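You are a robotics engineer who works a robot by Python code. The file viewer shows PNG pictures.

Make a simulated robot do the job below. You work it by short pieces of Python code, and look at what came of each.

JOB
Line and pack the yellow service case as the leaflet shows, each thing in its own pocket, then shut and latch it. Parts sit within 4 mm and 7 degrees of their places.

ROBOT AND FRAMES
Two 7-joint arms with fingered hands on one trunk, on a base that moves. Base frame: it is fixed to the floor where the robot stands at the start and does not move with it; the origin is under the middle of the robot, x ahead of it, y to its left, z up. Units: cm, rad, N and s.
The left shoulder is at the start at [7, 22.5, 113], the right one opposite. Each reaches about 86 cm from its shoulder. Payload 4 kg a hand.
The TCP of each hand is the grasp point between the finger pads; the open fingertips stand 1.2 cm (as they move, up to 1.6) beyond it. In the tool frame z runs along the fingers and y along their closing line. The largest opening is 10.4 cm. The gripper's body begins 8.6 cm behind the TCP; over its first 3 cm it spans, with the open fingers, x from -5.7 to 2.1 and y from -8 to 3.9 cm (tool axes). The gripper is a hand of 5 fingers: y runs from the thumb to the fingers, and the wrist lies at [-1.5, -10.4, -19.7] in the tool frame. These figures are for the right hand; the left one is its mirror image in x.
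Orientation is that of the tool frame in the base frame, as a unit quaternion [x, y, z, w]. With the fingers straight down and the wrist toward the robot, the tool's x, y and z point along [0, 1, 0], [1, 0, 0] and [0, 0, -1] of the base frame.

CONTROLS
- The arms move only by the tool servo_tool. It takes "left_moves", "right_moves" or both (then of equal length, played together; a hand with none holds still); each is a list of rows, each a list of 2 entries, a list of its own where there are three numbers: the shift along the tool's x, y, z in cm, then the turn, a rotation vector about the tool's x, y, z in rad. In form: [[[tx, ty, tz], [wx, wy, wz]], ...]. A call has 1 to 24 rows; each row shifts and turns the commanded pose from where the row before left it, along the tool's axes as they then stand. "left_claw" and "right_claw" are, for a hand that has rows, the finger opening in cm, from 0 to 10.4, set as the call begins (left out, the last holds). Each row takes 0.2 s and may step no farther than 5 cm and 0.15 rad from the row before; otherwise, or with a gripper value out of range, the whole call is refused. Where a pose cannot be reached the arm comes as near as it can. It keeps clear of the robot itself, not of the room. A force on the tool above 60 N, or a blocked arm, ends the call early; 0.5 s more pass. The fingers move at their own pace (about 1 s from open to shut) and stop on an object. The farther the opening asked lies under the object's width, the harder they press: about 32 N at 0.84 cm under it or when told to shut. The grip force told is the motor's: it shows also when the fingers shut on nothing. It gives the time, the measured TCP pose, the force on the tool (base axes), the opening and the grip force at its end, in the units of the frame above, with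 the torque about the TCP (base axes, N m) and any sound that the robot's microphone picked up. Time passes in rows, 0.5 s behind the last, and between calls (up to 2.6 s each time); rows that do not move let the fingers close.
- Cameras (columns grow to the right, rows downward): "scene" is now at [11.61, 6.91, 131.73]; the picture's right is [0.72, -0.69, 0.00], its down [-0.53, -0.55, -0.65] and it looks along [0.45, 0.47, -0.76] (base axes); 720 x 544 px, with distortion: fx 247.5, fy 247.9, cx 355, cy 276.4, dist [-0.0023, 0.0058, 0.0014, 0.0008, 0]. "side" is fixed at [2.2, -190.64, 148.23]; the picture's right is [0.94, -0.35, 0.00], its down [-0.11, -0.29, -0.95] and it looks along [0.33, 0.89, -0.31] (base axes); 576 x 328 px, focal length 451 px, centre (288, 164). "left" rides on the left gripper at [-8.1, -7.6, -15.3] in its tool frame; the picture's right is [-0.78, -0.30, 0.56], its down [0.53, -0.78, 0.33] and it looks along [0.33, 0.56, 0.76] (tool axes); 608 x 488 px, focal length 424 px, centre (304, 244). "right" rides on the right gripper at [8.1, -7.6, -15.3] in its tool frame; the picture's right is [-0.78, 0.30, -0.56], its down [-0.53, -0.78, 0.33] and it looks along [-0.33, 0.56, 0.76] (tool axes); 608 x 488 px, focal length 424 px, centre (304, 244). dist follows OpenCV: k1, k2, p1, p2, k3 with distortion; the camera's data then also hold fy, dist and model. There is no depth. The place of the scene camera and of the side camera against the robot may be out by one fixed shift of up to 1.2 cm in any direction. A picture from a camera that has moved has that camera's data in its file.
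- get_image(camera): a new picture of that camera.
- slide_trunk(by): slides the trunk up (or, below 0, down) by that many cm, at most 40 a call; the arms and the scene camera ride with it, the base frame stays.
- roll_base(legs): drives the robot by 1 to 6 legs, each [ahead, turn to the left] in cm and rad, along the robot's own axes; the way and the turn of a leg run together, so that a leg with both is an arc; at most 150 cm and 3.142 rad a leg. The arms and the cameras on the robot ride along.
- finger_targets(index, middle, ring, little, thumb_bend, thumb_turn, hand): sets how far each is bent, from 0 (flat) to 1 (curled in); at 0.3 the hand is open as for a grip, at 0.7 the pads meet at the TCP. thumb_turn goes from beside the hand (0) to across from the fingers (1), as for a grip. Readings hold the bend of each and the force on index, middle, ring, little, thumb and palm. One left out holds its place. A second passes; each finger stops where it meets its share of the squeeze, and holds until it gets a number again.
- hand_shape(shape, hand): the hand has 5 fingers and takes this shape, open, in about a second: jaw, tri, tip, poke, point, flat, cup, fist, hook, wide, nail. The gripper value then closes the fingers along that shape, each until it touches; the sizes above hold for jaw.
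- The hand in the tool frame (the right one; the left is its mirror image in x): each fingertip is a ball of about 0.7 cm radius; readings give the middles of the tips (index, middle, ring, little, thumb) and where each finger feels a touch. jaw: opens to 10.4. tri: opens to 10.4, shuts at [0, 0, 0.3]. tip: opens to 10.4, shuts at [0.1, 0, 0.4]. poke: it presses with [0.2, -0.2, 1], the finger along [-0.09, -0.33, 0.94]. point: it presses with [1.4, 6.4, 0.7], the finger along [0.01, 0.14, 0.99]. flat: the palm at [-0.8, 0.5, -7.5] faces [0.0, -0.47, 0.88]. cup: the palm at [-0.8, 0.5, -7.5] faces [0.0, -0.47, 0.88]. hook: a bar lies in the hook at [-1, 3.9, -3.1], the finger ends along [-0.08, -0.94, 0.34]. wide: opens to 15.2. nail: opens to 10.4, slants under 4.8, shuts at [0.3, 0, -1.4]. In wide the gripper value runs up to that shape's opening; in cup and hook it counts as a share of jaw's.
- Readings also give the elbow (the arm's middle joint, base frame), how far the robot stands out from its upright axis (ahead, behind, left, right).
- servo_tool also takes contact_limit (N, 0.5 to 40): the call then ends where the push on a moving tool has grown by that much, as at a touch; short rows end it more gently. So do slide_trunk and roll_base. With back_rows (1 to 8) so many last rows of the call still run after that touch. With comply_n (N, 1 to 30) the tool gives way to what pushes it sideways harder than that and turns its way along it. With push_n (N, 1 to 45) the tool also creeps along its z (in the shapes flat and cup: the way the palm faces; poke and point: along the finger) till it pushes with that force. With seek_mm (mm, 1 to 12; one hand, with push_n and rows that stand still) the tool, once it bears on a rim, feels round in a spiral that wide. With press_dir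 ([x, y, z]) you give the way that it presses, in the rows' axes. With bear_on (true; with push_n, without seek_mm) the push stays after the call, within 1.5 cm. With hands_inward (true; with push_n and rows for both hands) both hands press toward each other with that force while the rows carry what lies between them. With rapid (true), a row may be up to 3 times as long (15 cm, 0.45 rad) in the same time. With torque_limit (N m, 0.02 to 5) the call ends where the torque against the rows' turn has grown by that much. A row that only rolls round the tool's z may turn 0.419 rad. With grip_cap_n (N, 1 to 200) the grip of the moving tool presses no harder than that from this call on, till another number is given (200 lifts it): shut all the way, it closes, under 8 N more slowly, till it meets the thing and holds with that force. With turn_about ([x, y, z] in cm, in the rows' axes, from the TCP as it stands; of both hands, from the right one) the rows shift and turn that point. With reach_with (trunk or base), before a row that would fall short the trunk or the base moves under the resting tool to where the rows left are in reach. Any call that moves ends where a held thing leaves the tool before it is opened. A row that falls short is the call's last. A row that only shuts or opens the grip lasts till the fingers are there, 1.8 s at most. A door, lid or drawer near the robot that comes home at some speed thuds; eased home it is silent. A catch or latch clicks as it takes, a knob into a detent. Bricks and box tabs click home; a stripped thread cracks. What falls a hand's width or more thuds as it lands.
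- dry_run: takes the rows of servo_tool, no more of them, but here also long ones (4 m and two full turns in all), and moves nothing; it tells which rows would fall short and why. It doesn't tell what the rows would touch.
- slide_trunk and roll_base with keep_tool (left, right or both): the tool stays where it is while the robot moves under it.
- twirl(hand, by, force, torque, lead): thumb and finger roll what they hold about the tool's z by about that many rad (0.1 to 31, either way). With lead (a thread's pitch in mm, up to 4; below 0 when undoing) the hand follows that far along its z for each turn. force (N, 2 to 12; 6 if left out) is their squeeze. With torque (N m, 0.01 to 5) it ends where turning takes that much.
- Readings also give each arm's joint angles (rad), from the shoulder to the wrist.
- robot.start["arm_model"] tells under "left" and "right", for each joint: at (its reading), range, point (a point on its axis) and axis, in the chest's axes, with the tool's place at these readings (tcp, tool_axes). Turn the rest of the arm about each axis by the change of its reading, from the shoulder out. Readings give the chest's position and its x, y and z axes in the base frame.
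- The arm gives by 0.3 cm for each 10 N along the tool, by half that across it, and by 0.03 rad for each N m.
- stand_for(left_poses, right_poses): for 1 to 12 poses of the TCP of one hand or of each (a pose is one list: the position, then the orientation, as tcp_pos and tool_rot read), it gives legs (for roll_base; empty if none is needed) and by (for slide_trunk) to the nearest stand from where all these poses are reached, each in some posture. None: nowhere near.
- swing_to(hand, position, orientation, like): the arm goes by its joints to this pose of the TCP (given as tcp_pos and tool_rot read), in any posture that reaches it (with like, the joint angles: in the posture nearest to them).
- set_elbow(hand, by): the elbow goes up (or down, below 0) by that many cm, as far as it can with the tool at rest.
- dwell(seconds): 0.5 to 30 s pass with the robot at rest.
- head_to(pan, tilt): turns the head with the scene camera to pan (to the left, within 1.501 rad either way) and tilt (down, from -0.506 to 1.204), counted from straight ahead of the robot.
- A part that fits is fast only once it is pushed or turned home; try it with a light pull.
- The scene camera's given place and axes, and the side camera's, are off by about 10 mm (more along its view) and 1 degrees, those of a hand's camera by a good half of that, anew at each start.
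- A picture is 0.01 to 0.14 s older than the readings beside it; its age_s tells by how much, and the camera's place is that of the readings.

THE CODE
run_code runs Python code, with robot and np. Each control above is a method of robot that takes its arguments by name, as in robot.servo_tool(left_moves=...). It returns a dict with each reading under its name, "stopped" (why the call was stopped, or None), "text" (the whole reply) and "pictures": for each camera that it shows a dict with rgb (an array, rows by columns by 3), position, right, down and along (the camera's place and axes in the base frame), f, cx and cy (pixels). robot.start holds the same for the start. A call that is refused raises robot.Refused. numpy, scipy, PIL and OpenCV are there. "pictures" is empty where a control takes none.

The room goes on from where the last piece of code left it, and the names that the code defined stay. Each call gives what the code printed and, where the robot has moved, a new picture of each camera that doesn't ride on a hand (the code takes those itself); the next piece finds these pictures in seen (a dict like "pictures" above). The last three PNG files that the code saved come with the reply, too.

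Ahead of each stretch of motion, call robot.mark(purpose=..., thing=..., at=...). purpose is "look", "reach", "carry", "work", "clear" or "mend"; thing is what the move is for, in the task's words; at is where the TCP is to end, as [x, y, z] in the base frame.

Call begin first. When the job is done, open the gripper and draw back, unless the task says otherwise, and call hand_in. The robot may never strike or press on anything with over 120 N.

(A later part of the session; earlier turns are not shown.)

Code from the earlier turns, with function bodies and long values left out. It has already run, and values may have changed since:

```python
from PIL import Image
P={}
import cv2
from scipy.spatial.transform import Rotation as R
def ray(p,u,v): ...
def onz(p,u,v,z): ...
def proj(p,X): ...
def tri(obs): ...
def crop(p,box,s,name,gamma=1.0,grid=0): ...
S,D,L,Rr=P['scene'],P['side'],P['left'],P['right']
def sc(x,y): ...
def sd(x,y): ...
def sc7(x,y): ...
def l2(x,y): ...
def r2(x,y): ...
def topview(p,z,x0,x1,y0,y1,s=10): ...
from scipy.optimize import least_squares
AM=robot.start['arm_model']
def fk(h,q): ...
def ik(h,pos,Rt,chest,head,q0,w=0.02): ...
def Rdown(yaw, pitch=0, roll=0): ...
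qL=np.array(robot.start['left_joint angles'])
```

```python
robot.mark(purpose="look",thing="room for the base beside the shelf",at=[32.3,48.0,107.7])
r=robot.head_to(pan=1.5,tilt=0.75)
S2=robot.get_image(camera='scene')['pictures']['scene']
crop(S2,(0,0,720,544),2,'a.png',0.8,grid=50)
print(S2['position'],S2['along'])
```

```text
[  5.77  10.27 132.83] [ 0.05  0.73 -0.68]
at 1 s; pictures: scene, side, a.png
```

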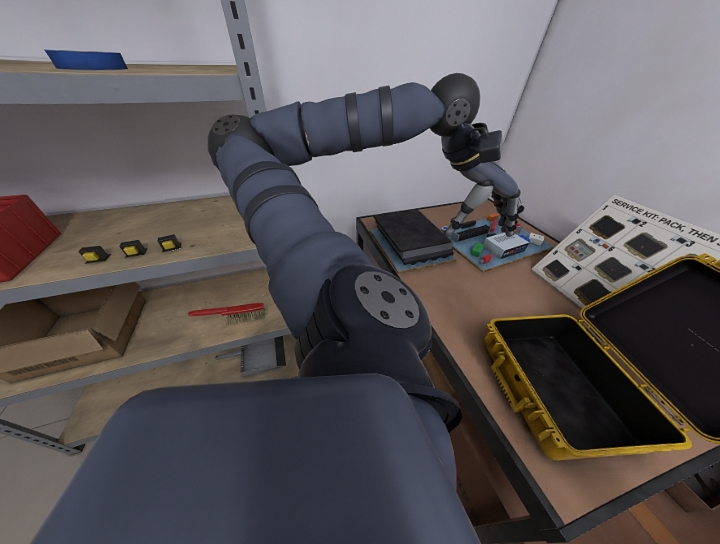

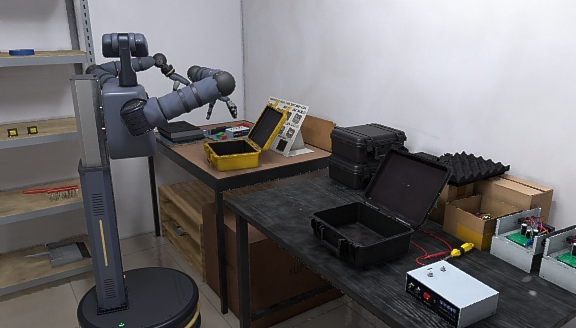

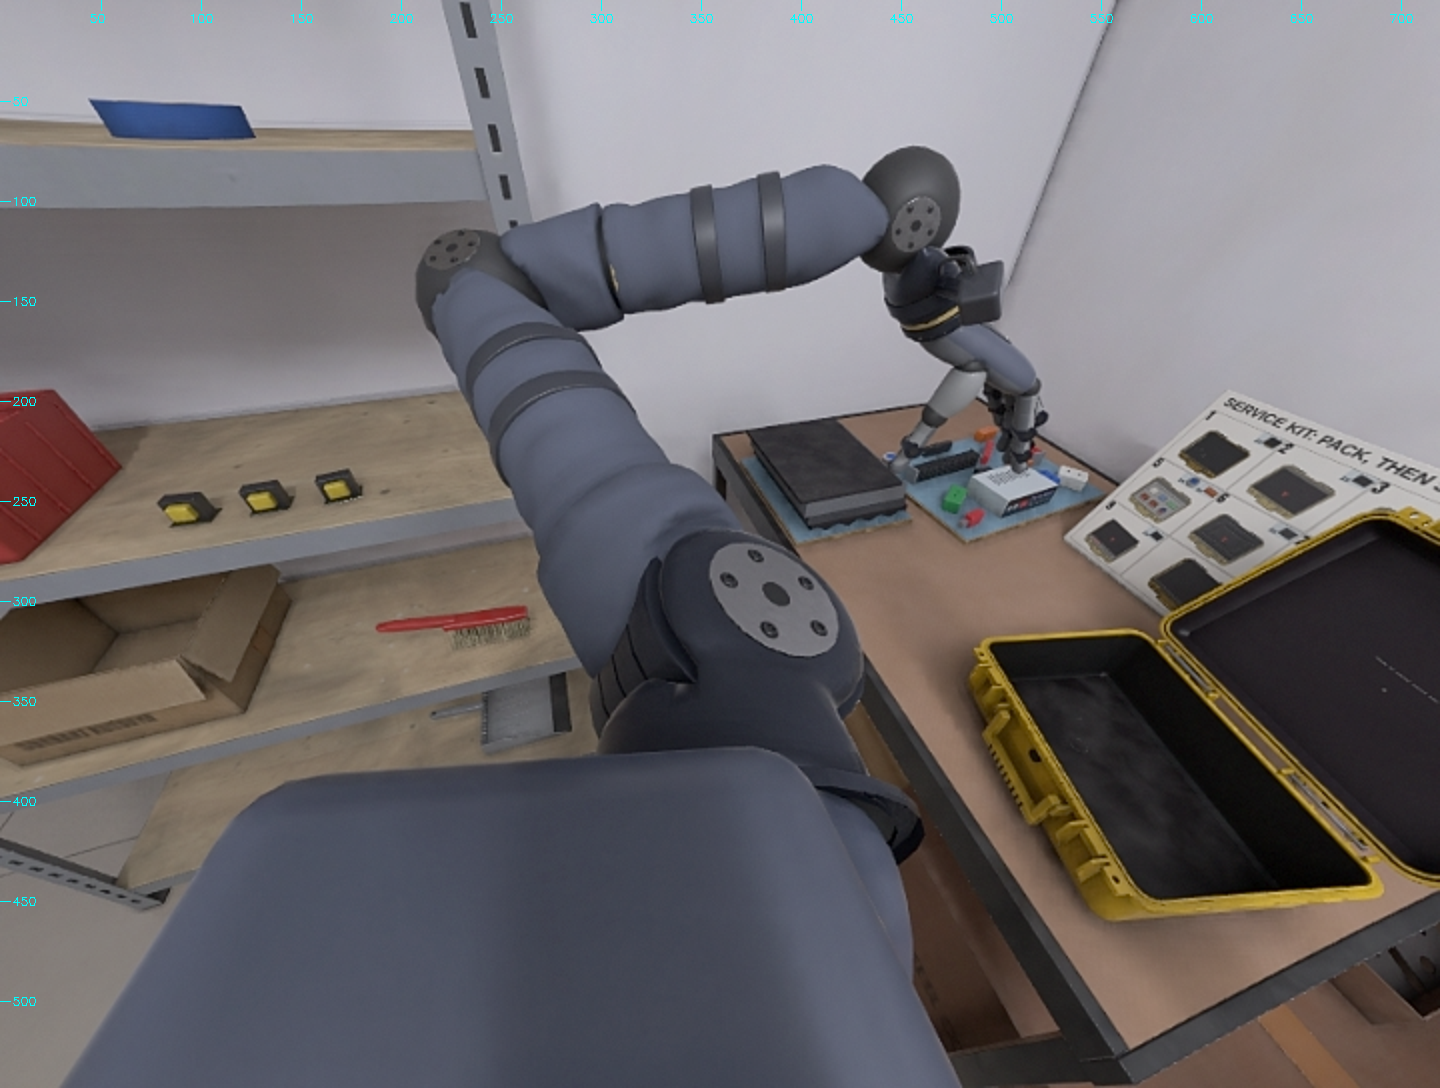

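```python
print('post',tri([(S2,236,74),(D,86.5,55)]))
print('left post foot',onz(S2,78,453,0))
print('yellow thing',tri([(S2,168,245),(D,31.5,131)]))
print('brush',tri([(S2,263,305),(D,77.5,187)]))
for n,(u,v) in dict(tFL=(357,218),tFR=(562,532),tFRb=(720,450)).items(): print(n,onz(S2,u,v,75.5))
```

```text
post (array([-11.25,  68.56, 129.63]), [0.52, 0.52])
left post foot [-114.83   47.3     0.  ]
yellow thing (array([-42.48,  70.68,  92.09]), [0.13, 0.13])
brush (array([-26.08,  77.71,  56.38]), [0.37, 0.37])
tFL [ 14.   110.19  75.5 ]
tFR [38.9   9.48 75.5 ]
tFRb [76.02 18.39 75.5 ]
at 1 s; pictures: none, as the robot has not moved
```

```python
import pickle
ALL={}
def snap(name,cams=('left',)):
    out=[]
    for c in cams:
        r=robot.get_image(camera=c); p=r['pictures'][c]
        p['cam']=c
        ALL[name+'_'+c]=p; out.append(p)
        Image.fromarray(p['rgb']).save('/tmp/raw_%s_%s.jpg'%(name,c),quality=95)
    return out if len(out)>1 else out[0]
for c in P: P[c]['cam']=c; ALL['0_'+c]=P[c]
S2['cam']='scene'; ALL['1_scene']=S2
ST={}
def upd(r,show=True,h='left'):
    ST.update({k:v for k,v in r.items() if k not in('pictures',)})
    if show:
        print('t',r['time_s'],'stop',r['stopped'],'| pos',r[h+'_tcp_pos'],'F',r[h+'_contact_force'],'w',r[h+'_gripper_width'],'g',r[h+'_finger_force'])
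    return r
robot.mark(purpose="reach",thing="stand at the table by the foam and the case",at=[48.6,5.0,107.7])
r=upd(robot.roll_base(legs=[[0,-1.64],[-40,0]]))
print(r['text'])
a,b,c=snap('2',('scene','left','right'))
crop(b,(0,0,608,488),2,'a.png',0.8)
crop(a,(0,0,720,544),2,'b.png',0.8)
```

```text
t 8.0 stop None | pos [48.15, 4.98, 107.57] F [0.4, -0.2, 0.6] w 10.35 g 0.0
time_s: 8.0
left_tcp_pos: [48.15, 4.98, 107.57]
left_tool_rot: [1.0, -0.027, 0.0, -0.001]
left_contact_force: [0.4, -0.2, 0.6]
left_ft_torque: [0.04, 0.0, 0.0]
left_gripper_width: 10.35
left_finger_force: 0.0
left_shape: jaw
left_bend: [0.3, 0.3, 0.3, 0.3, 0.3, 0.97]
left_finger forces: [0.1, 0.1, 0.0, 0.1, 0.0, 0.0]
left_fingertips: [[-0.57, 5.8, 0.32], [1.16, 5.96, 0.35], [2.76, 6.02, 0.01], [4.3, 5.62, -1.9], [-0.02, -5.91, 0.13]]
left_joint angles: [1.143, 2.187, -0.845, 2.152, 1.92, -1.089, 0.098]
left_elbow: [53.04, 45.91, 121.31]
right_tcp_pos: [7.7, -4.02, 105.09]
right_tool_rot: [1.0, -0.027, -0.001, -0.001]
right_contact_force: [0.2, -0.1, 0.2]
right_ft_torque: [-0.01, 0.03, -0.02]
right_gripper_width: 10.36
right_finger_force: 0.1
right_shape: jaw
right_bend: [0.3, 0.3, 0.3, 0.3, 0.3, 0.97]
right_finger forces: [0.0, 0.0, 0.0, 0.0, 0.0, 0.1]
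right_fingertips: [[0.66, 5.76, 0.25], [-1.12, 5.92, 0.37], [-2.78, 5.85, -0.04], [-4.35, 5.66, -1.84], [0.08, -5.88, 0.23]]
right_joint angles: [1.92, 0.112, -1.497, 1.894, -1.84, 1.698, -1.386]
right_elbow: [-23.88, 3.16, 124.4]
trunk travel left (down, up): [-62.5, 31.5]
robot x, y, heading: [2.67, 39.94, -1.625]
stands out: [51.1, 27.0, 57.5, 30.8]
chest position: [2.13, 39.82, 113.08]
chest axes: [[-0.0544, -0.9985, -0.0016], [0.9985, -0.0544, -0.0002], [0.0001, -0.0016, 1.0]]
head pan, tilt: [1.497, 0.75]
at 8 s; pictures: scene, side, a.png, b.png
```

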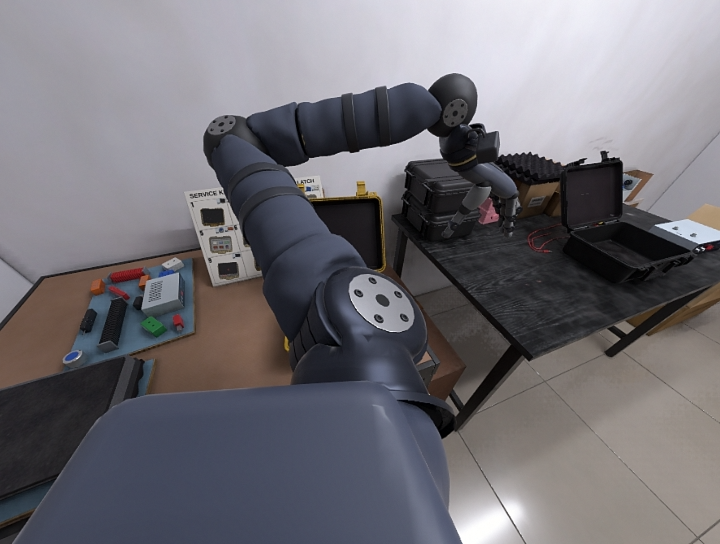

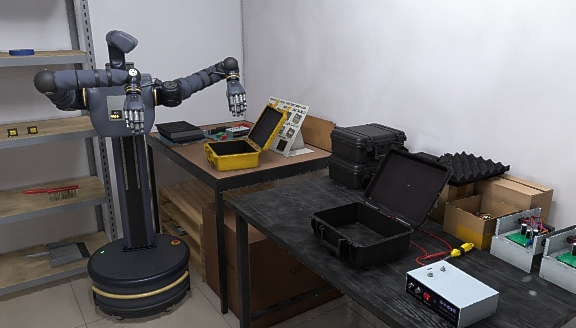

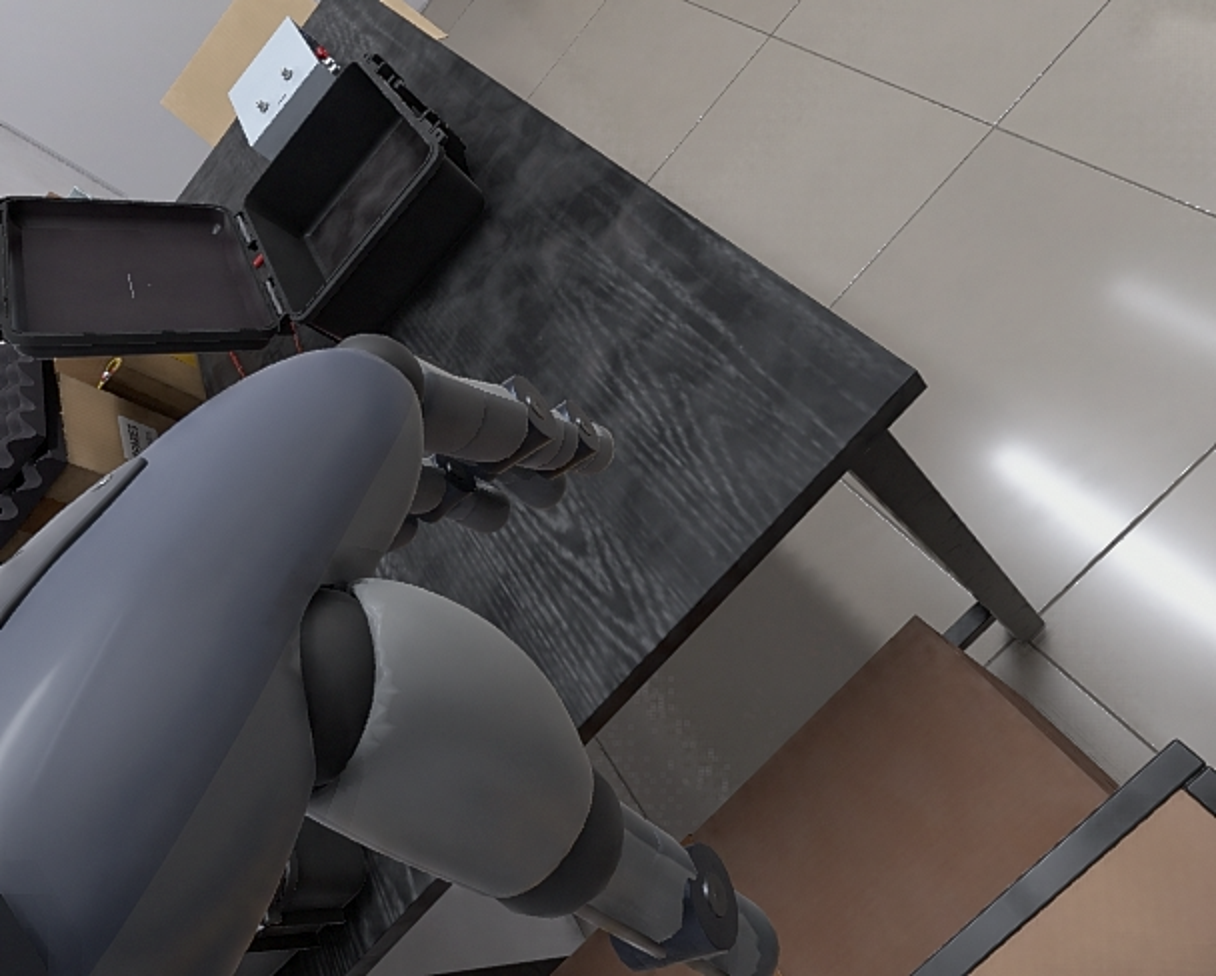

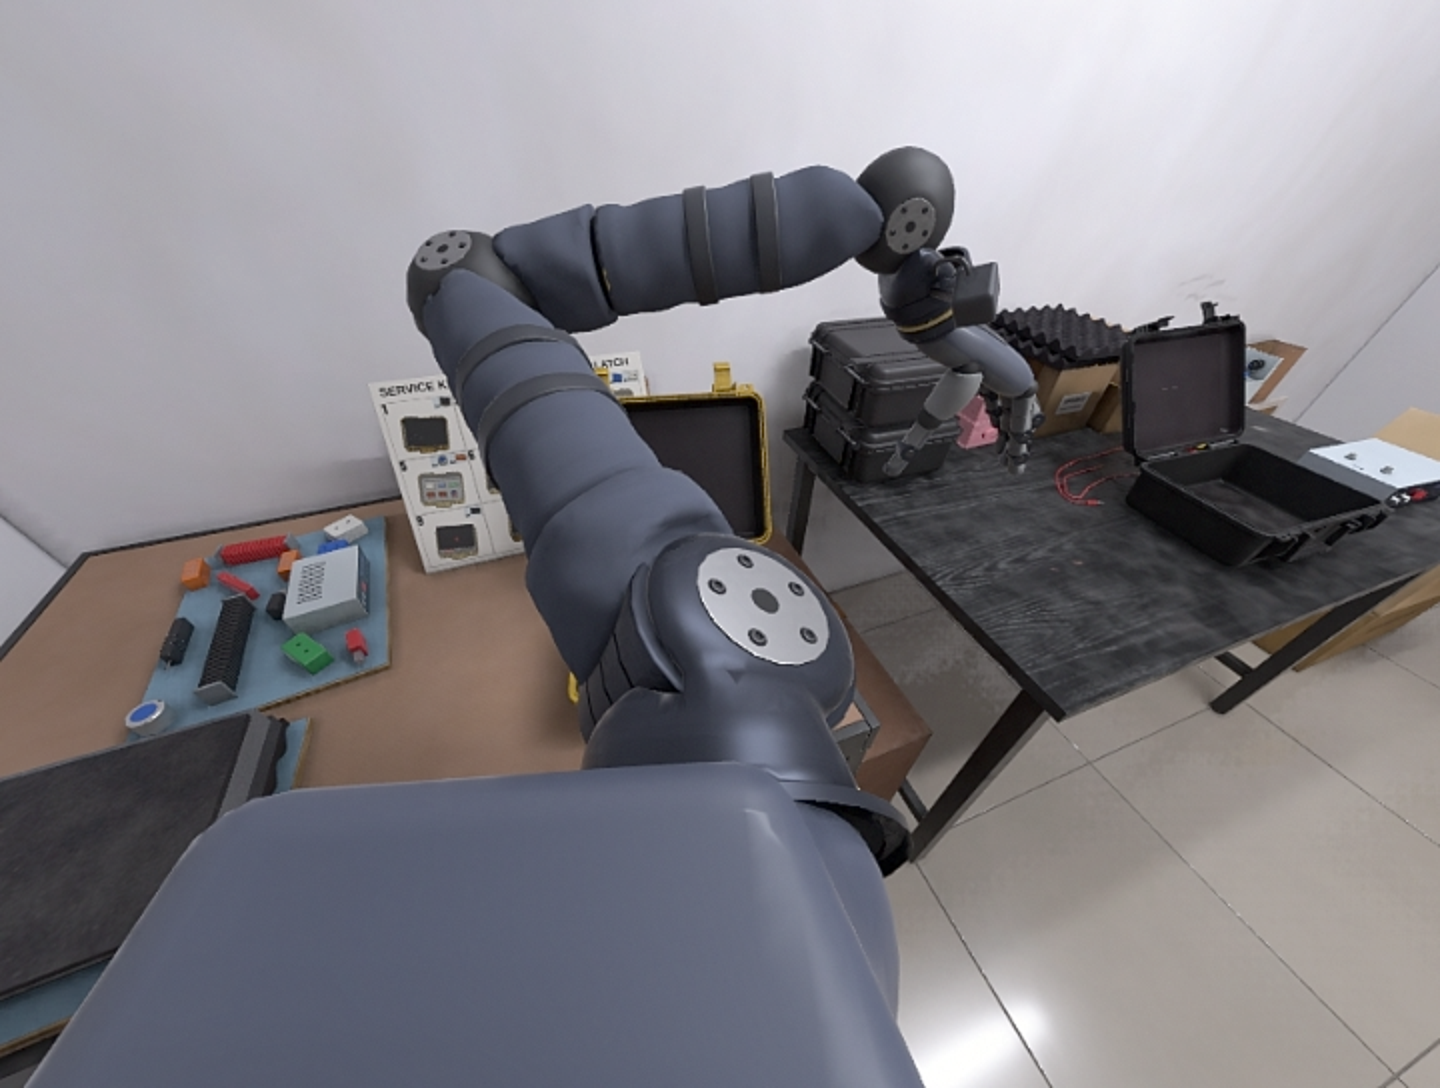

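```python
robot.mark(purpose="reach",thing="face the foam and the case",at=[48.5,75.0,107.6])
r=upd(robot.roll_base(legs=[[0,1.29]]))
robot.mark(purpose="look",thing="table with case, foam and parts",at=r['left_tcp_pos'])
r=upd(robot.head_to(pan=0.6,tilt=0.85))
print(r['robot x, y, heading'],r['chest position'],r['right_tcp_pos'])
a,b,c=snap('3',('scene','left','right'))
crop(b,(0,0,608,488),2,'a.png',0.8)
crop(a,(0,0,720,544),2,'b.png',0.8)
crop(c,(0,0,608,488),2,'c.png',0.8)
```

```text
t 11.7 stop None | pos [48.12, 75.11, 107.62] F [0.5, 0.8, 0.2] w 10.35 g 0.0
t 13.3 stop None | pos [48.13, 75.09, 107.62] F [-0.2, -0.5, 0.4] w 10.35 g 0.0
[2.17, 39.97, -0.323] [2.19, 39.99, 113.01] [45.69, 33.63, 105.14]
at 13 s; pictures: scene, side, a.png, b.png, c.png
```

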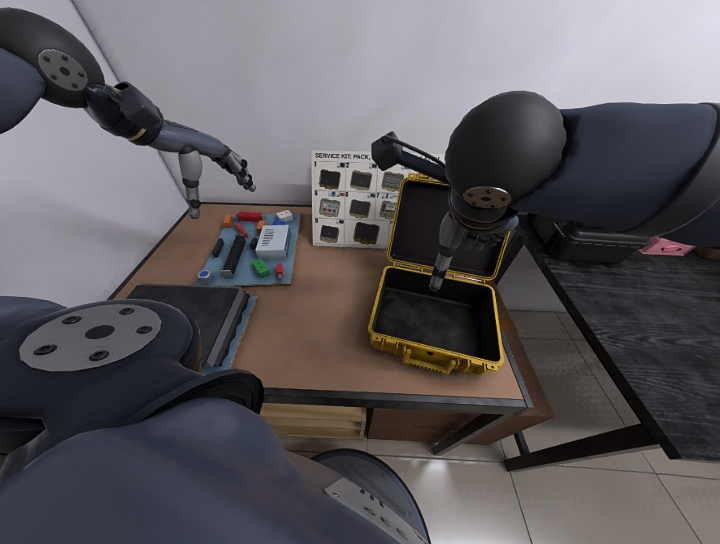

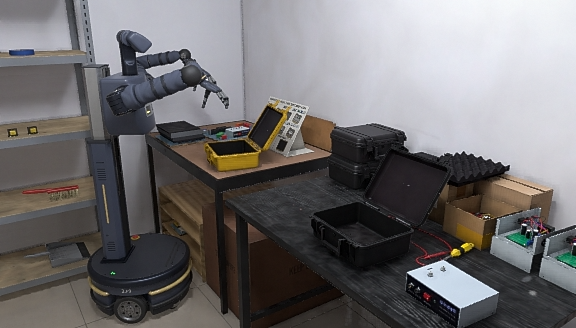

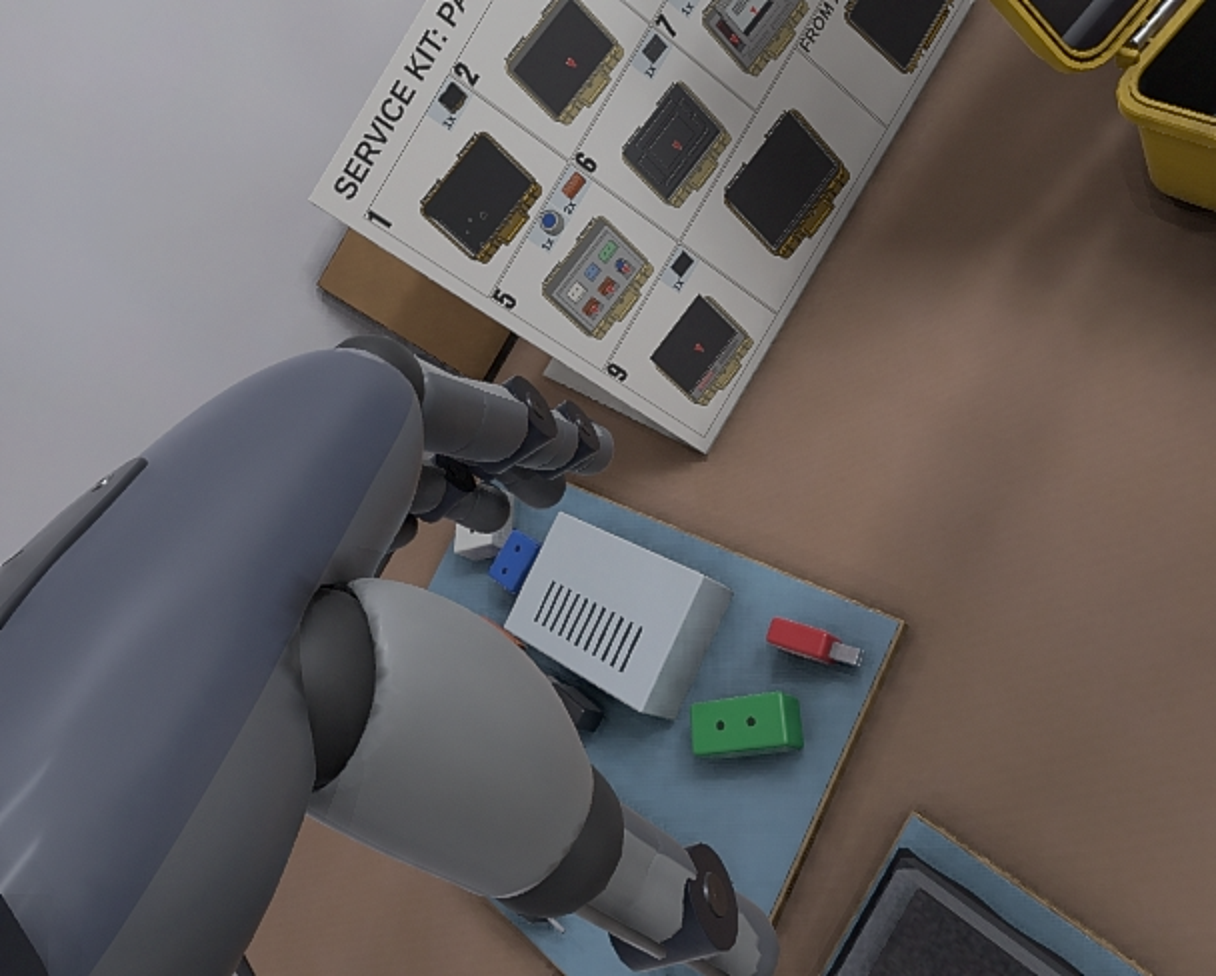

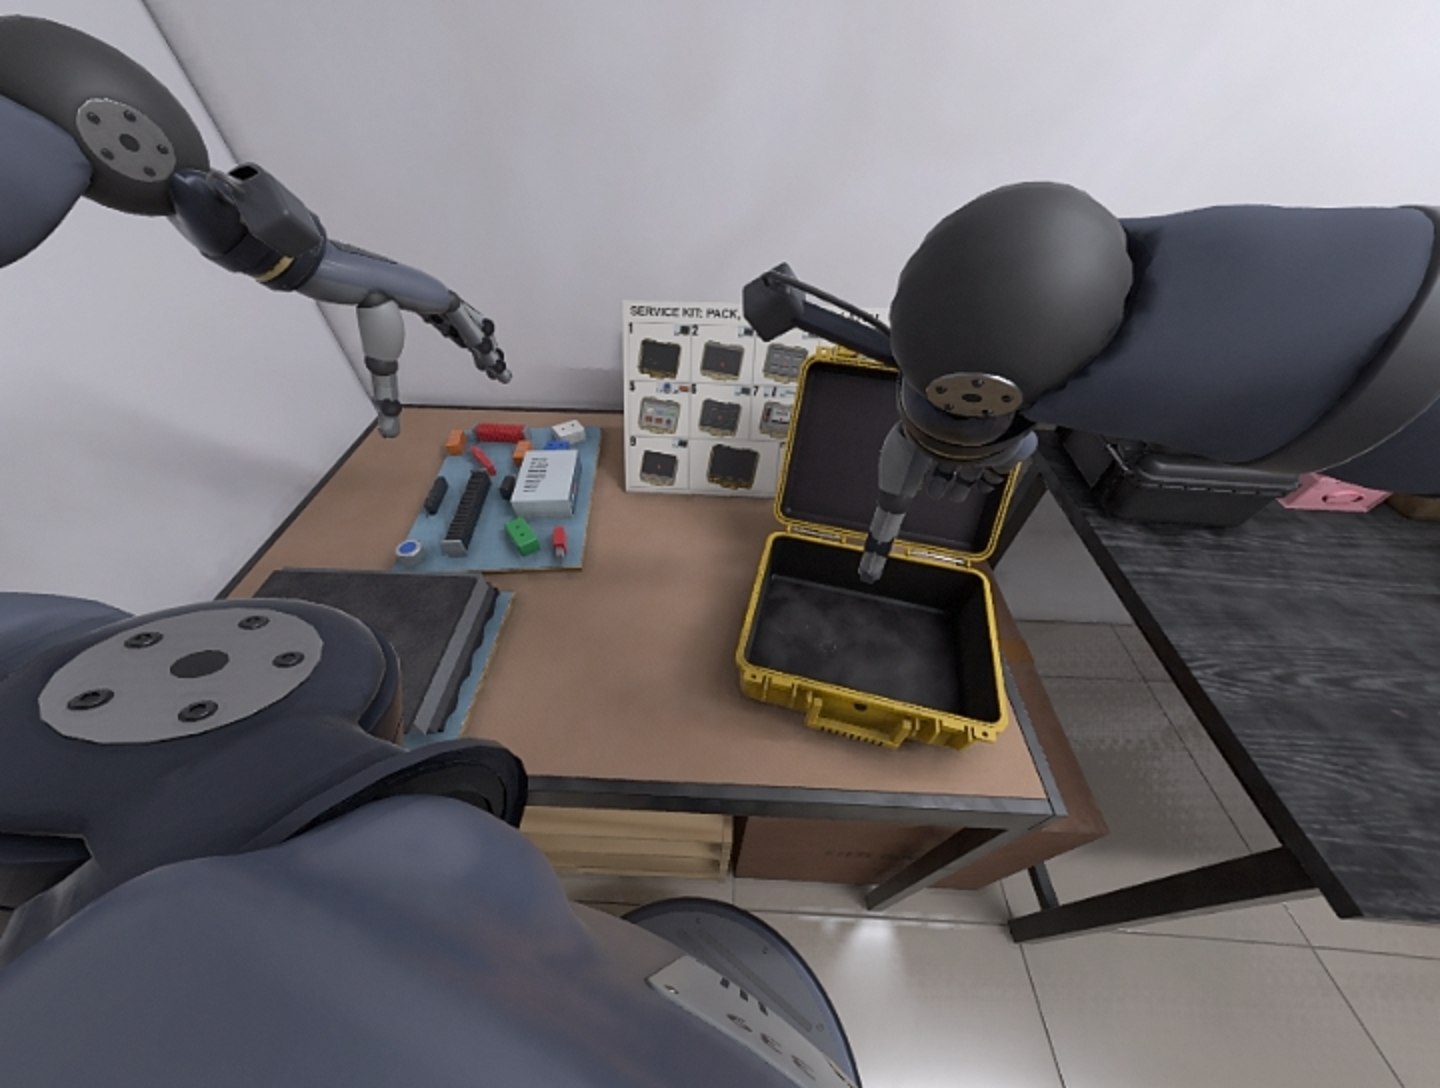

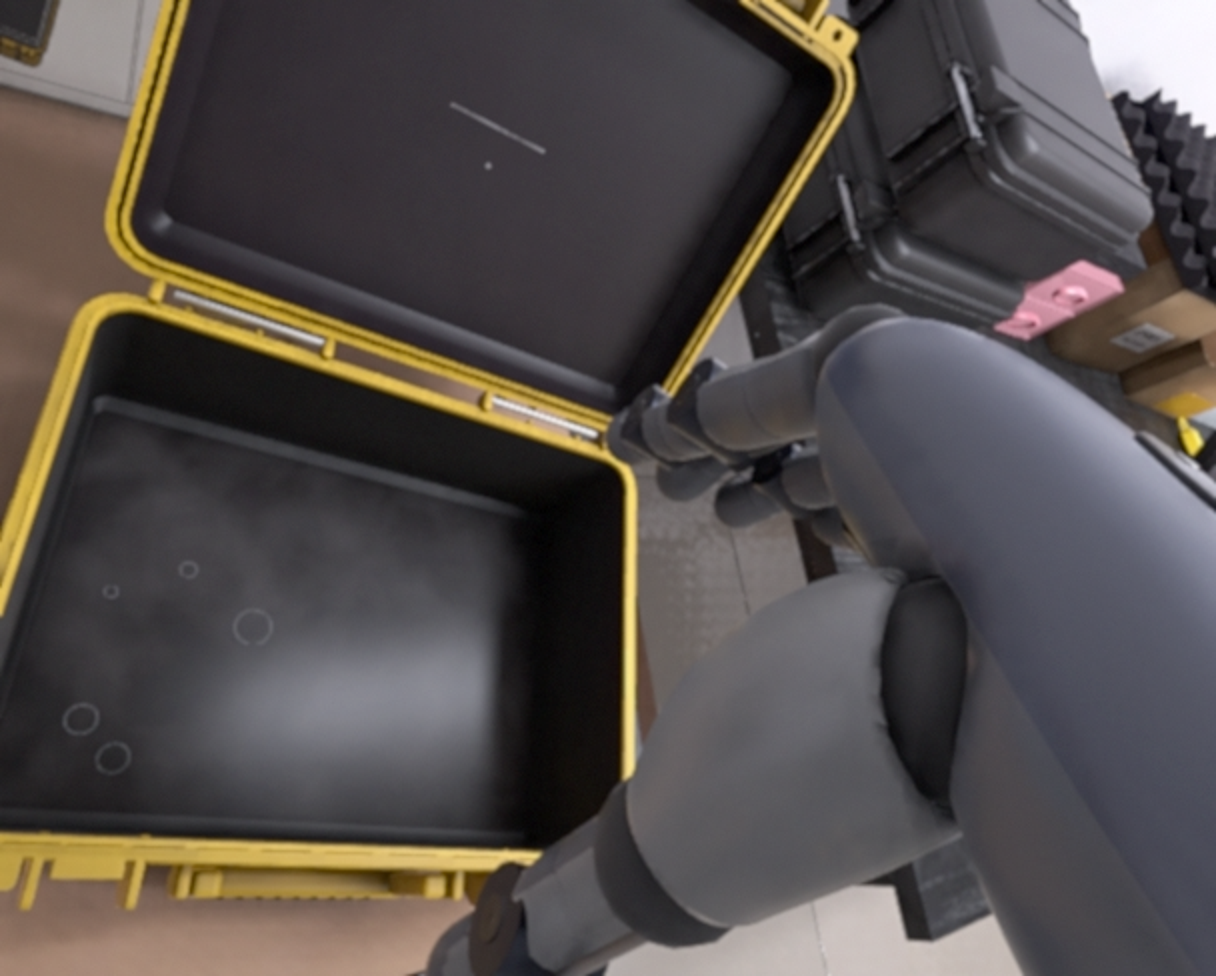

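```python
from scipy.spatial.transform import Slerp
from scipy.interpolate import CubicSpline, PchipInterpolator
def cur(h='left'):
    return np.array(ST[h+'_tcp_pos'],float),R.from_quat(ST[h+'_tool_rot']).as_matrix()
def mkpath(p0,R0,wps,vmax=4.5,wmax=0.135,ease=True,nmin=2):
    ps=[np.array(p0,float)]+[np.array(w[0],float) for w in wps]
    Rs=[R0]+[w[1] for w in wps]
    d=[0]
    for i in range(len(wps)):
        a=np.linalg.norm(ps[i+1]-ps[i])/vmax; b=np.linalg.norm(R.from_matrix(Rs[i].T@Rs[i+1]).as_rotvec())/wmax
        d.append(d[-1]+max(a,b,1e-3))
    d=np.array(d)
    sp=PchipInterpolator(d,np.array(ps)) if len(ps)>2 else (lambda s: ps[0]+np.outer(s/d[-1],ps[1]-ps[0]))
    sl=Slerp(d,R.from_matrix(np.array(Rs)))
    n=max(nmin,int(np.ceil(d[-1])))
    while True:
        w=np.ones(n)
        if ease and n>=4: w[0]=0.6;w[-1]=0.4;w[-2]=0.8
        s=np.r_[0,np.cumsum(w)]/w.sum()*d[-1]; s[-1]=d[-1]
        pp=sp(s);RR=sl(np.clip(s,0,d[-1])).as_matrix()
        st=np.linalg.norm(np.diff(pp,axis=0),axis=1).max()
        an=max(np.linalg.norm(R.from_matrix(RR[i].T@RR[i+1]).as_rotvec()) for i in range(n))
        if st<=min(4.95,vmax*1.08) and an<=min(0.148,wmax*1.08): break
        n+=1
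    return pp,RR
def rows_of(pp,RR):
    return [[(RR[i].T@(pp[i+1]-pp[i])).tolist(),R.from_matrix(RR[i].T@RR[i+1]).as_rotvec().tolist()] for i in range(len(pp)-1)]
def plan(wps,h='left',**k):
    pp,RR=mkpath(*cur(h),wps,**k); return rows_of(pp,RR)
def dry(wps,h='left',**k):
    rows=plan(wps,h,**k)
    if len(rows)>24: rows=plan(wps,h,vmax=4.9,wmax=0.147,ease=False)
    if len(rows)>24:
        ps=[cur(h)]+list(wps); rows=rows_of([np.array(a[0],float) for a in ps],[a[1] for a in ps])
    print(len(rows),'rows:',robot.dry_run(**{h+'_moves':rows})['text'][:600])
def go(wps,h='left',claw=None,vmax=4.5,wmax=0.135,ease=True,still=0,nmin=2,show=True,**kw):
    rows=plan(wps,h,vmax=vmax,wmax=wmax,ease=ease,nmin=nmin)+[[[0,0,0],[0,0,0]]]*still
    while rows:
        a={h+'_moves':rows[:24]}; rows=rows[24:]
        if claw is not None: a[h+'_claw']=claw
        r=upd(robot.servo_tool(**a,**kw),show,h)
        if r['stopped']: break
    p,Rm=cur(h)
    if show: print('   err',p-np.array(wps[-1][0]),np.degrees(R.from_matrix(Rm@wps[-1][1].T).as_rotvec()),'q',np.array(r[h+'_joint angles']),'elb',r[h+'_elbow'],'chest z',r['chest position'][2])
    return r
# nominal camera mount from the readings
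pL,RL=cur('left'); b=ALL['3_left']
def camR(p): return np.array([p['right'],p['down'],p['along']]).T
MT={}
for h in('left','right'):
    p_,R_=cur(h); c_=ALL['3_'+h]; MT[h]=(R_.T@(c_['position']-p_),R_.T@camR(c_)); print(MT[h])
def camat(pos,Rt,h='left'):
    C=Rt@MT[h][1]
    return dict(position=np.array(pos)+Rt@MT[h][0],right=C[:,0],down=C[:,1],along=C[:,2],f=423.8,cx=304.,cy=244.)
S3=ALL['3_scene'];L3=ALL['3_left'];R3=ALL['3_right']
TL=tri([(L,84,90),(L3,154.5,100.5),(S3,311,150)]);BL=tri([(L3,353,226),(S3,313,246),(S2,532,269)]);print(TL,BL)
TR=tri([(ALL['2_scene'],320,176),(D,309,106.5)]);print(TR)
```

```text
(array([ -8.12,  -7.65, -15.25]), array([[-0.78,  0.53,  0.33],
       [-0.3 , -0.78,  0.56],
       [ 0.56,  0.33,  0.76]]))
(array([  8.13,  -7.43, -15.29]), array([[-0.78, -0.53, -0.34],
       [ 0.3 , -0.78,  0.55],
       [-0.56,  0.33,  0.76]]))
(array([ 88.95,  75.36, 100.29]), [0.17, 0.11, 0.26]) (array([73.54, 71.88, 74.88]), [0.13, 0.39, 0.32])
(array([ 98.75,  34.59, 101.1 ]), [1.03, 1.03])
at 13 s; pictures: none, as the robot has not moved
```

```python
MT['left']=(np.array([-8.1,-7.6,-15.3]),MT['left'][1]);MT['right']=(np.array([8.1,-7.6,-15.3]),MT['right'][1])
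lTL,lBL=TL[0],BL[0]; lu=np.array([0.243,-0.97,0])*42; lv=lBL-lTL
ln=np.cross(lv,lu);ln/=np.linalg.norm(ln);print(ln)
hm=np.zeros((488,608),np.uint8)
cv2.fillPoly(hm,[np.array([(0,560),(130,430),(300,335),(390,330),(530,370),(620,430),(600,490),(510,540),(420,545),(400,580),(500,620),(600,770),(720,840),(790,976),(0,976)])//2],1)
LID=np.array([(65,45.5,84),(65,17.5,84),(78.5,46,103),(79,17.5,103),(68,45.5,82),(68,17.5,82),(81.5,46,101),(82,17.5,101),(80,42,106),(80,22,106)])
pts=np.array([lTL+a*lu+b*lv for a in np.linspace(0.03,0.97,9) for b in np.linspace(0.13,0.9,6)])
wt=np.array([ (2 if a>0.5 else 1)*(1 if b<0.7 else 0.6) for a in np.linspace(0.03,0.97,9) for b in np.linspace(0.13,0.9,6)])
HP=np.array([(-.6,5.8,1),(4.3,5.7,-1),(0,-6,1),(-8,-7.6,-15),(0,5,-8),(5,5,-8),(0,7,-3)])
rng=np.random.default_rng(0);best=[]
for i in range(30000):
    pos=rng.uniform([55,50,98],[82,80,122]);ang=rng.uniform([-50,-20,-35],[40,45,35])
    Rt=Rdown(*ang);c=camat(pos,Rt)
    H=HP@Rt.T+pos
    if ((H[:,1]<51)&(H[:,2]<111)).any() or (((H-lTL)@ln<6)&(H[:,2]<107)).any(): continue
    W=(pts-c['position'])@camR(c);uv=W[:,:2]/W[:,2:]*423.8+[304,244]
    ok=(W[:,2]>0)&(uv[:,0]>3)&(uv[:,0]<604)&(uv[:,1]>3)&(uv[:,1]<484)
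    if ok.sum()<40: continue
    Wl=(LID-c['position'])@camR(c)
    if (Wl[:,2]<1).any(): continue
    hull=cv2.convexHull((Wl[:,:2]/Wl[:,2:]*423.8+[304,244]).astype(np.float32))
    for j in np.where(ok)[0]:
        if hm[int(uv[j,1]),int(uv[j,0])] or cv2.pointPolygonTest(hull,(float(uv[j,0]),float(uv[j,1])),False)>0: ok[j]=False
    dd=c['position']-pts;ds=np.linalg.norm(dd,axis=1)
    res=423.8/W[:,2]*np.sqrt(np.clip(dd@ln/W[:,2],0,9))
    best.append(((wt*ok*np.sqrt(np.abs(res))).sum(),ok.sum(),res[ok].min() if ok.any() else 0,res.mean(),pos,ang))
best.sort(key=lambda x:-x[0])
for b in best[:8]:
    q,e,pt=ik('left',b[4],Rdown(*b[5]),np.array(ST['chest position']),-0.323,np.array(ST['left_joint angles']))
    print(np.round(b[:4],1),b[4],b[5],round(e,2),q)
```

```text
[-0.82 -0.21  0.53]
[198.2  54.    6.8   9.1] [ 65.6   72.66 102.39] [-40.2   27.46  16.43] 0.0 [ 1.14  1.86 -1.2   1.93  1.79 -0.34 -0.41]
[197.9  52.    7.9  10. ] [ 76.59  69.79 108.41] [-39.07   9.38   9.37] 0.0 [ 1.46  1.22 -0.97  1.27  1.52 -1.22 -0.4 ]
[197.4  50.    7.   10.3] [ 79.23  69.5  103.92] [-40.87  16.85  -0.65] 0.0 [ 1.33  1.17 -0.92  1.05  1.8  -1.1  -0.63]
[197.2  53.    6.6   9.5] [ 79.47  71.73 105.99] [-49.47   8.62   6.05] 0.0 [ 1.52  1.07 -0.99  0.86  1.7  -1.32 -0.83]
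[196.7  53.    6.8   9. ] [ 78.32  71.8  107.96] [-20.5    6.83 -15.14] 0.0 [ 1.53  1.13 -1.    0.92  1.65 -1.3  -0.21]
[196.7  52.    7.9   9.9] [ 73.81  70.71 106.51] [-46.16  12.33  17.73] 0.0 [ 1.26  1.4  -0.89  1.51  1.57 -1.04 -0.49]
[196.   47.    7.6  11.2] [ 75.82  66.36 103.73] [-49.54  20.92  17.36] 0.0 [ 1.15  1.38 -0.91  1.53  1.67 -0.77 -0.54]
[195.7  51.    6.9  10.1] [72.16 70.78 98.71] [-44.65  26.28  11.16] 0.0 [ 1.    1.59 -1.05  1.6   2.14 -0.48 -0.83]
at 13 s; pictures: none, as the robot has not moved
```

```python
tgt=([75,70.5,107.5],Rdown(-41,11,11))
dry([tgt])
robot.mark(purpose="look",thing="leaflet",at=tgt[0])
go([tgt])
def stack(name,c='left',n=6):
    ps=[robot.get_image(camera=c)['pictures'][c] for i in range(n)]
    p=dict(ps[-1]); p['rgb']=np.mean([x['rgb'] for x in ps[1:]],0).round().astype(np.uint8); p['cam']=c
    p['tcp']=cur(c) if c in('left','right') else None
    p['spread']=np.std([x['position'] for x in ps],0)
    ALL[name+'_'+c]=p; return p
L4=stack('4');print(L4['spread'])
def planeview(p,o,u,v,w,h,s):
    A,B=np.meshgrid(np.arange(0,w,1/s),np.arange(0,h,1/s))
    W=o+A.reshape(-1,1)*u+B.reshape(-1,1)*v
    uv=proj(p,W).astype(np.float32)
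    return cv2.remap(p['rgb'],uv[:,0].reshape(A.shape),uv[:,1].reshape(A.shape),cv2.INTER_LANCZOS4)
crop(L4,(0,0,608,488),2,'a.png',0.8)
eu=lu/42;ev=lv/np.linalg.norm(lv)
Image.fromarray(planeview(L4,lTL-eu-ev,eu,ev,44,32,36)).save('b.png')
```

```text
7 rows: every row is in reach
left fingertips at the last pose, as now bent (base frame): [[79.0, 66.3, 108.2], [80.1, 67.6, 108.5], [81.1, 68.8, 109.2], [81.3, 70.1, 111.3], [70.6, 74.3, 106.2]]
t 15.8 stop None | pos [75.02, 70.57, 107.48] F [0.7, 0.1, -0.4] w 10.39 g 0.0
   err [ 0.02  0.07 -0.02] [-0.15 -0.15 -0.06] q [ 1.13  1.24 -0.56  1.38  1.44 -1.26 -0.43] elb [36.52, 84.27, 109.3] chest z 113.08
[0. 0. 0.]
at 16 s; pictures: scene, side, a.png, b.png
```

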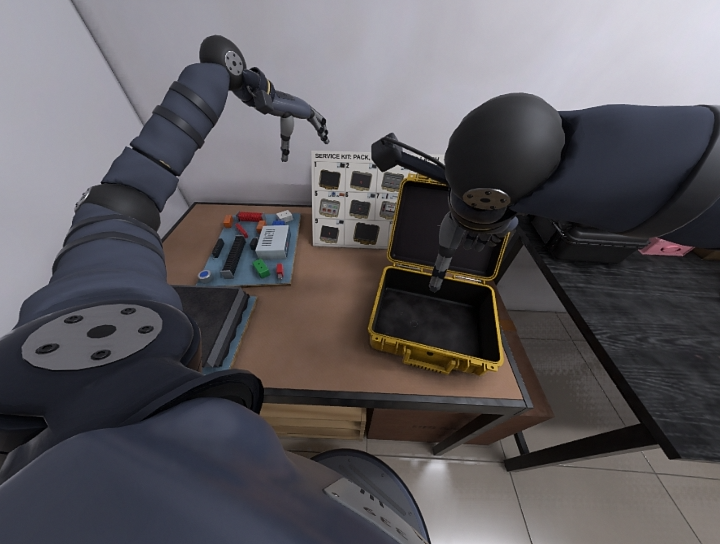

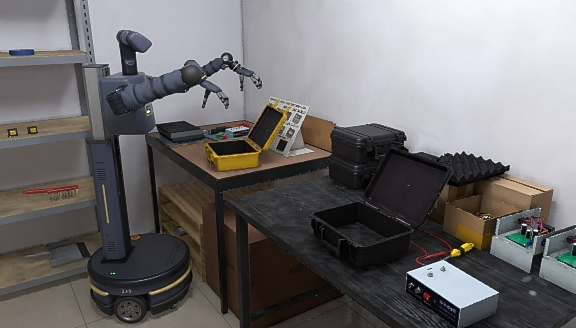

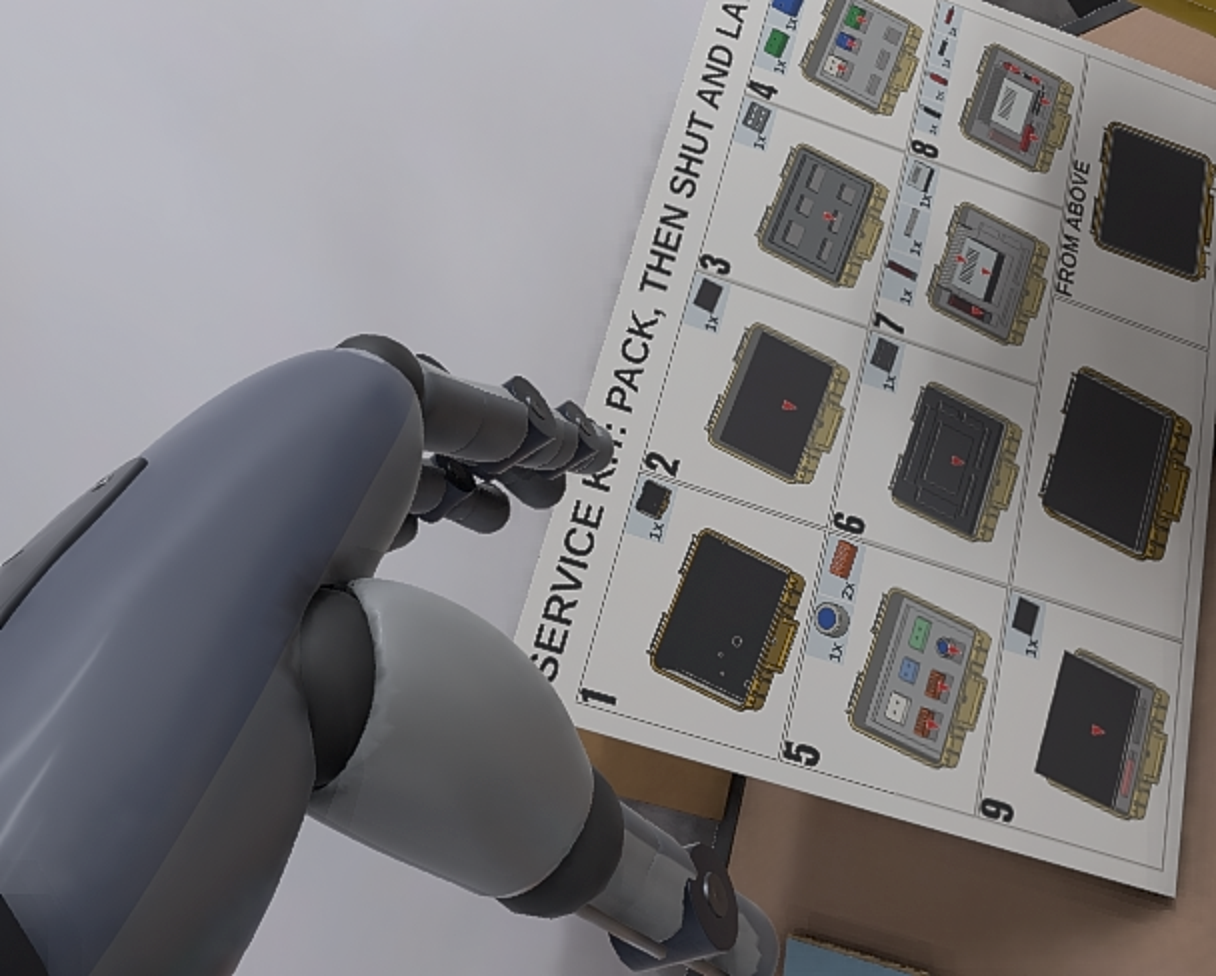

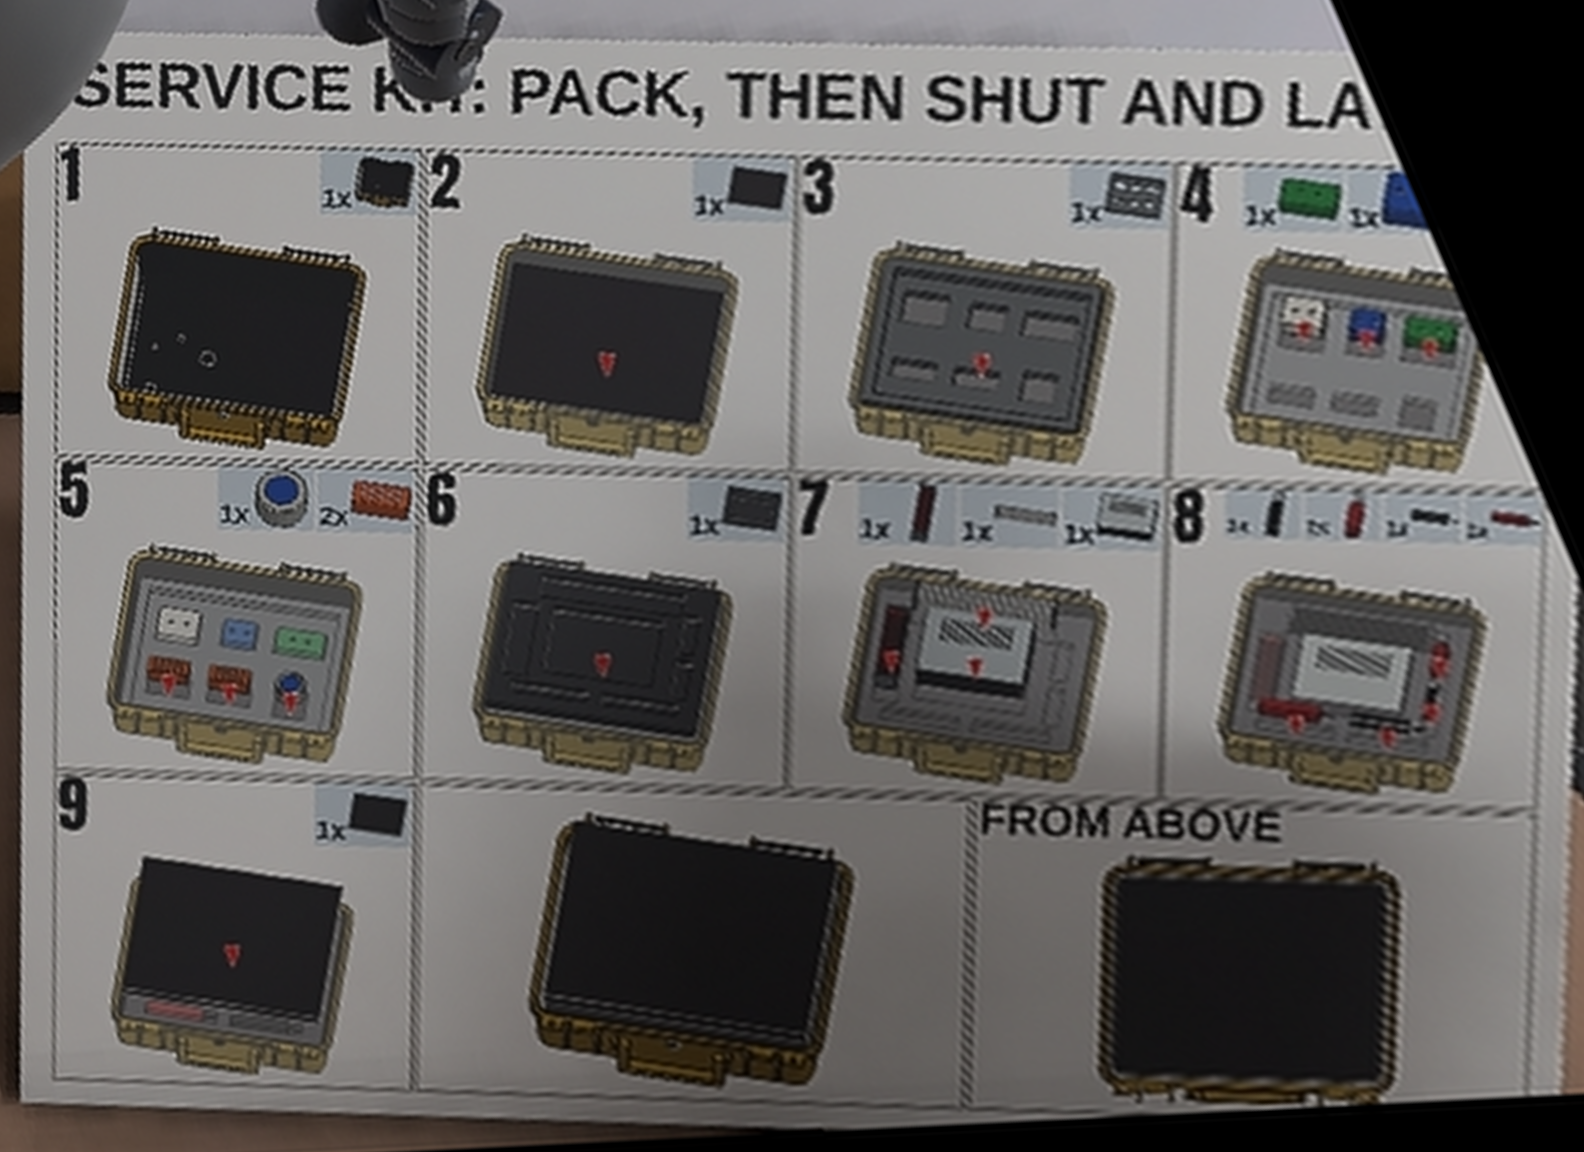

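```python
v=planeview(L4,lTL+eu*20.5+ev*11.5,eu,ev,22,10.5,70)
crop(v,(0,0,v.shape[1],v.shape[0]),1,'a.png',0.7)
S4=stack('4','scene')
crop(S4,(190,200,310,295),12,'b.png',0.8)
crop(ALL['2_scene'],(55,245,205,375),9,'c.png',0.8)
```

```text
at 16 s; pictures: a.png, b.png, c.png
```

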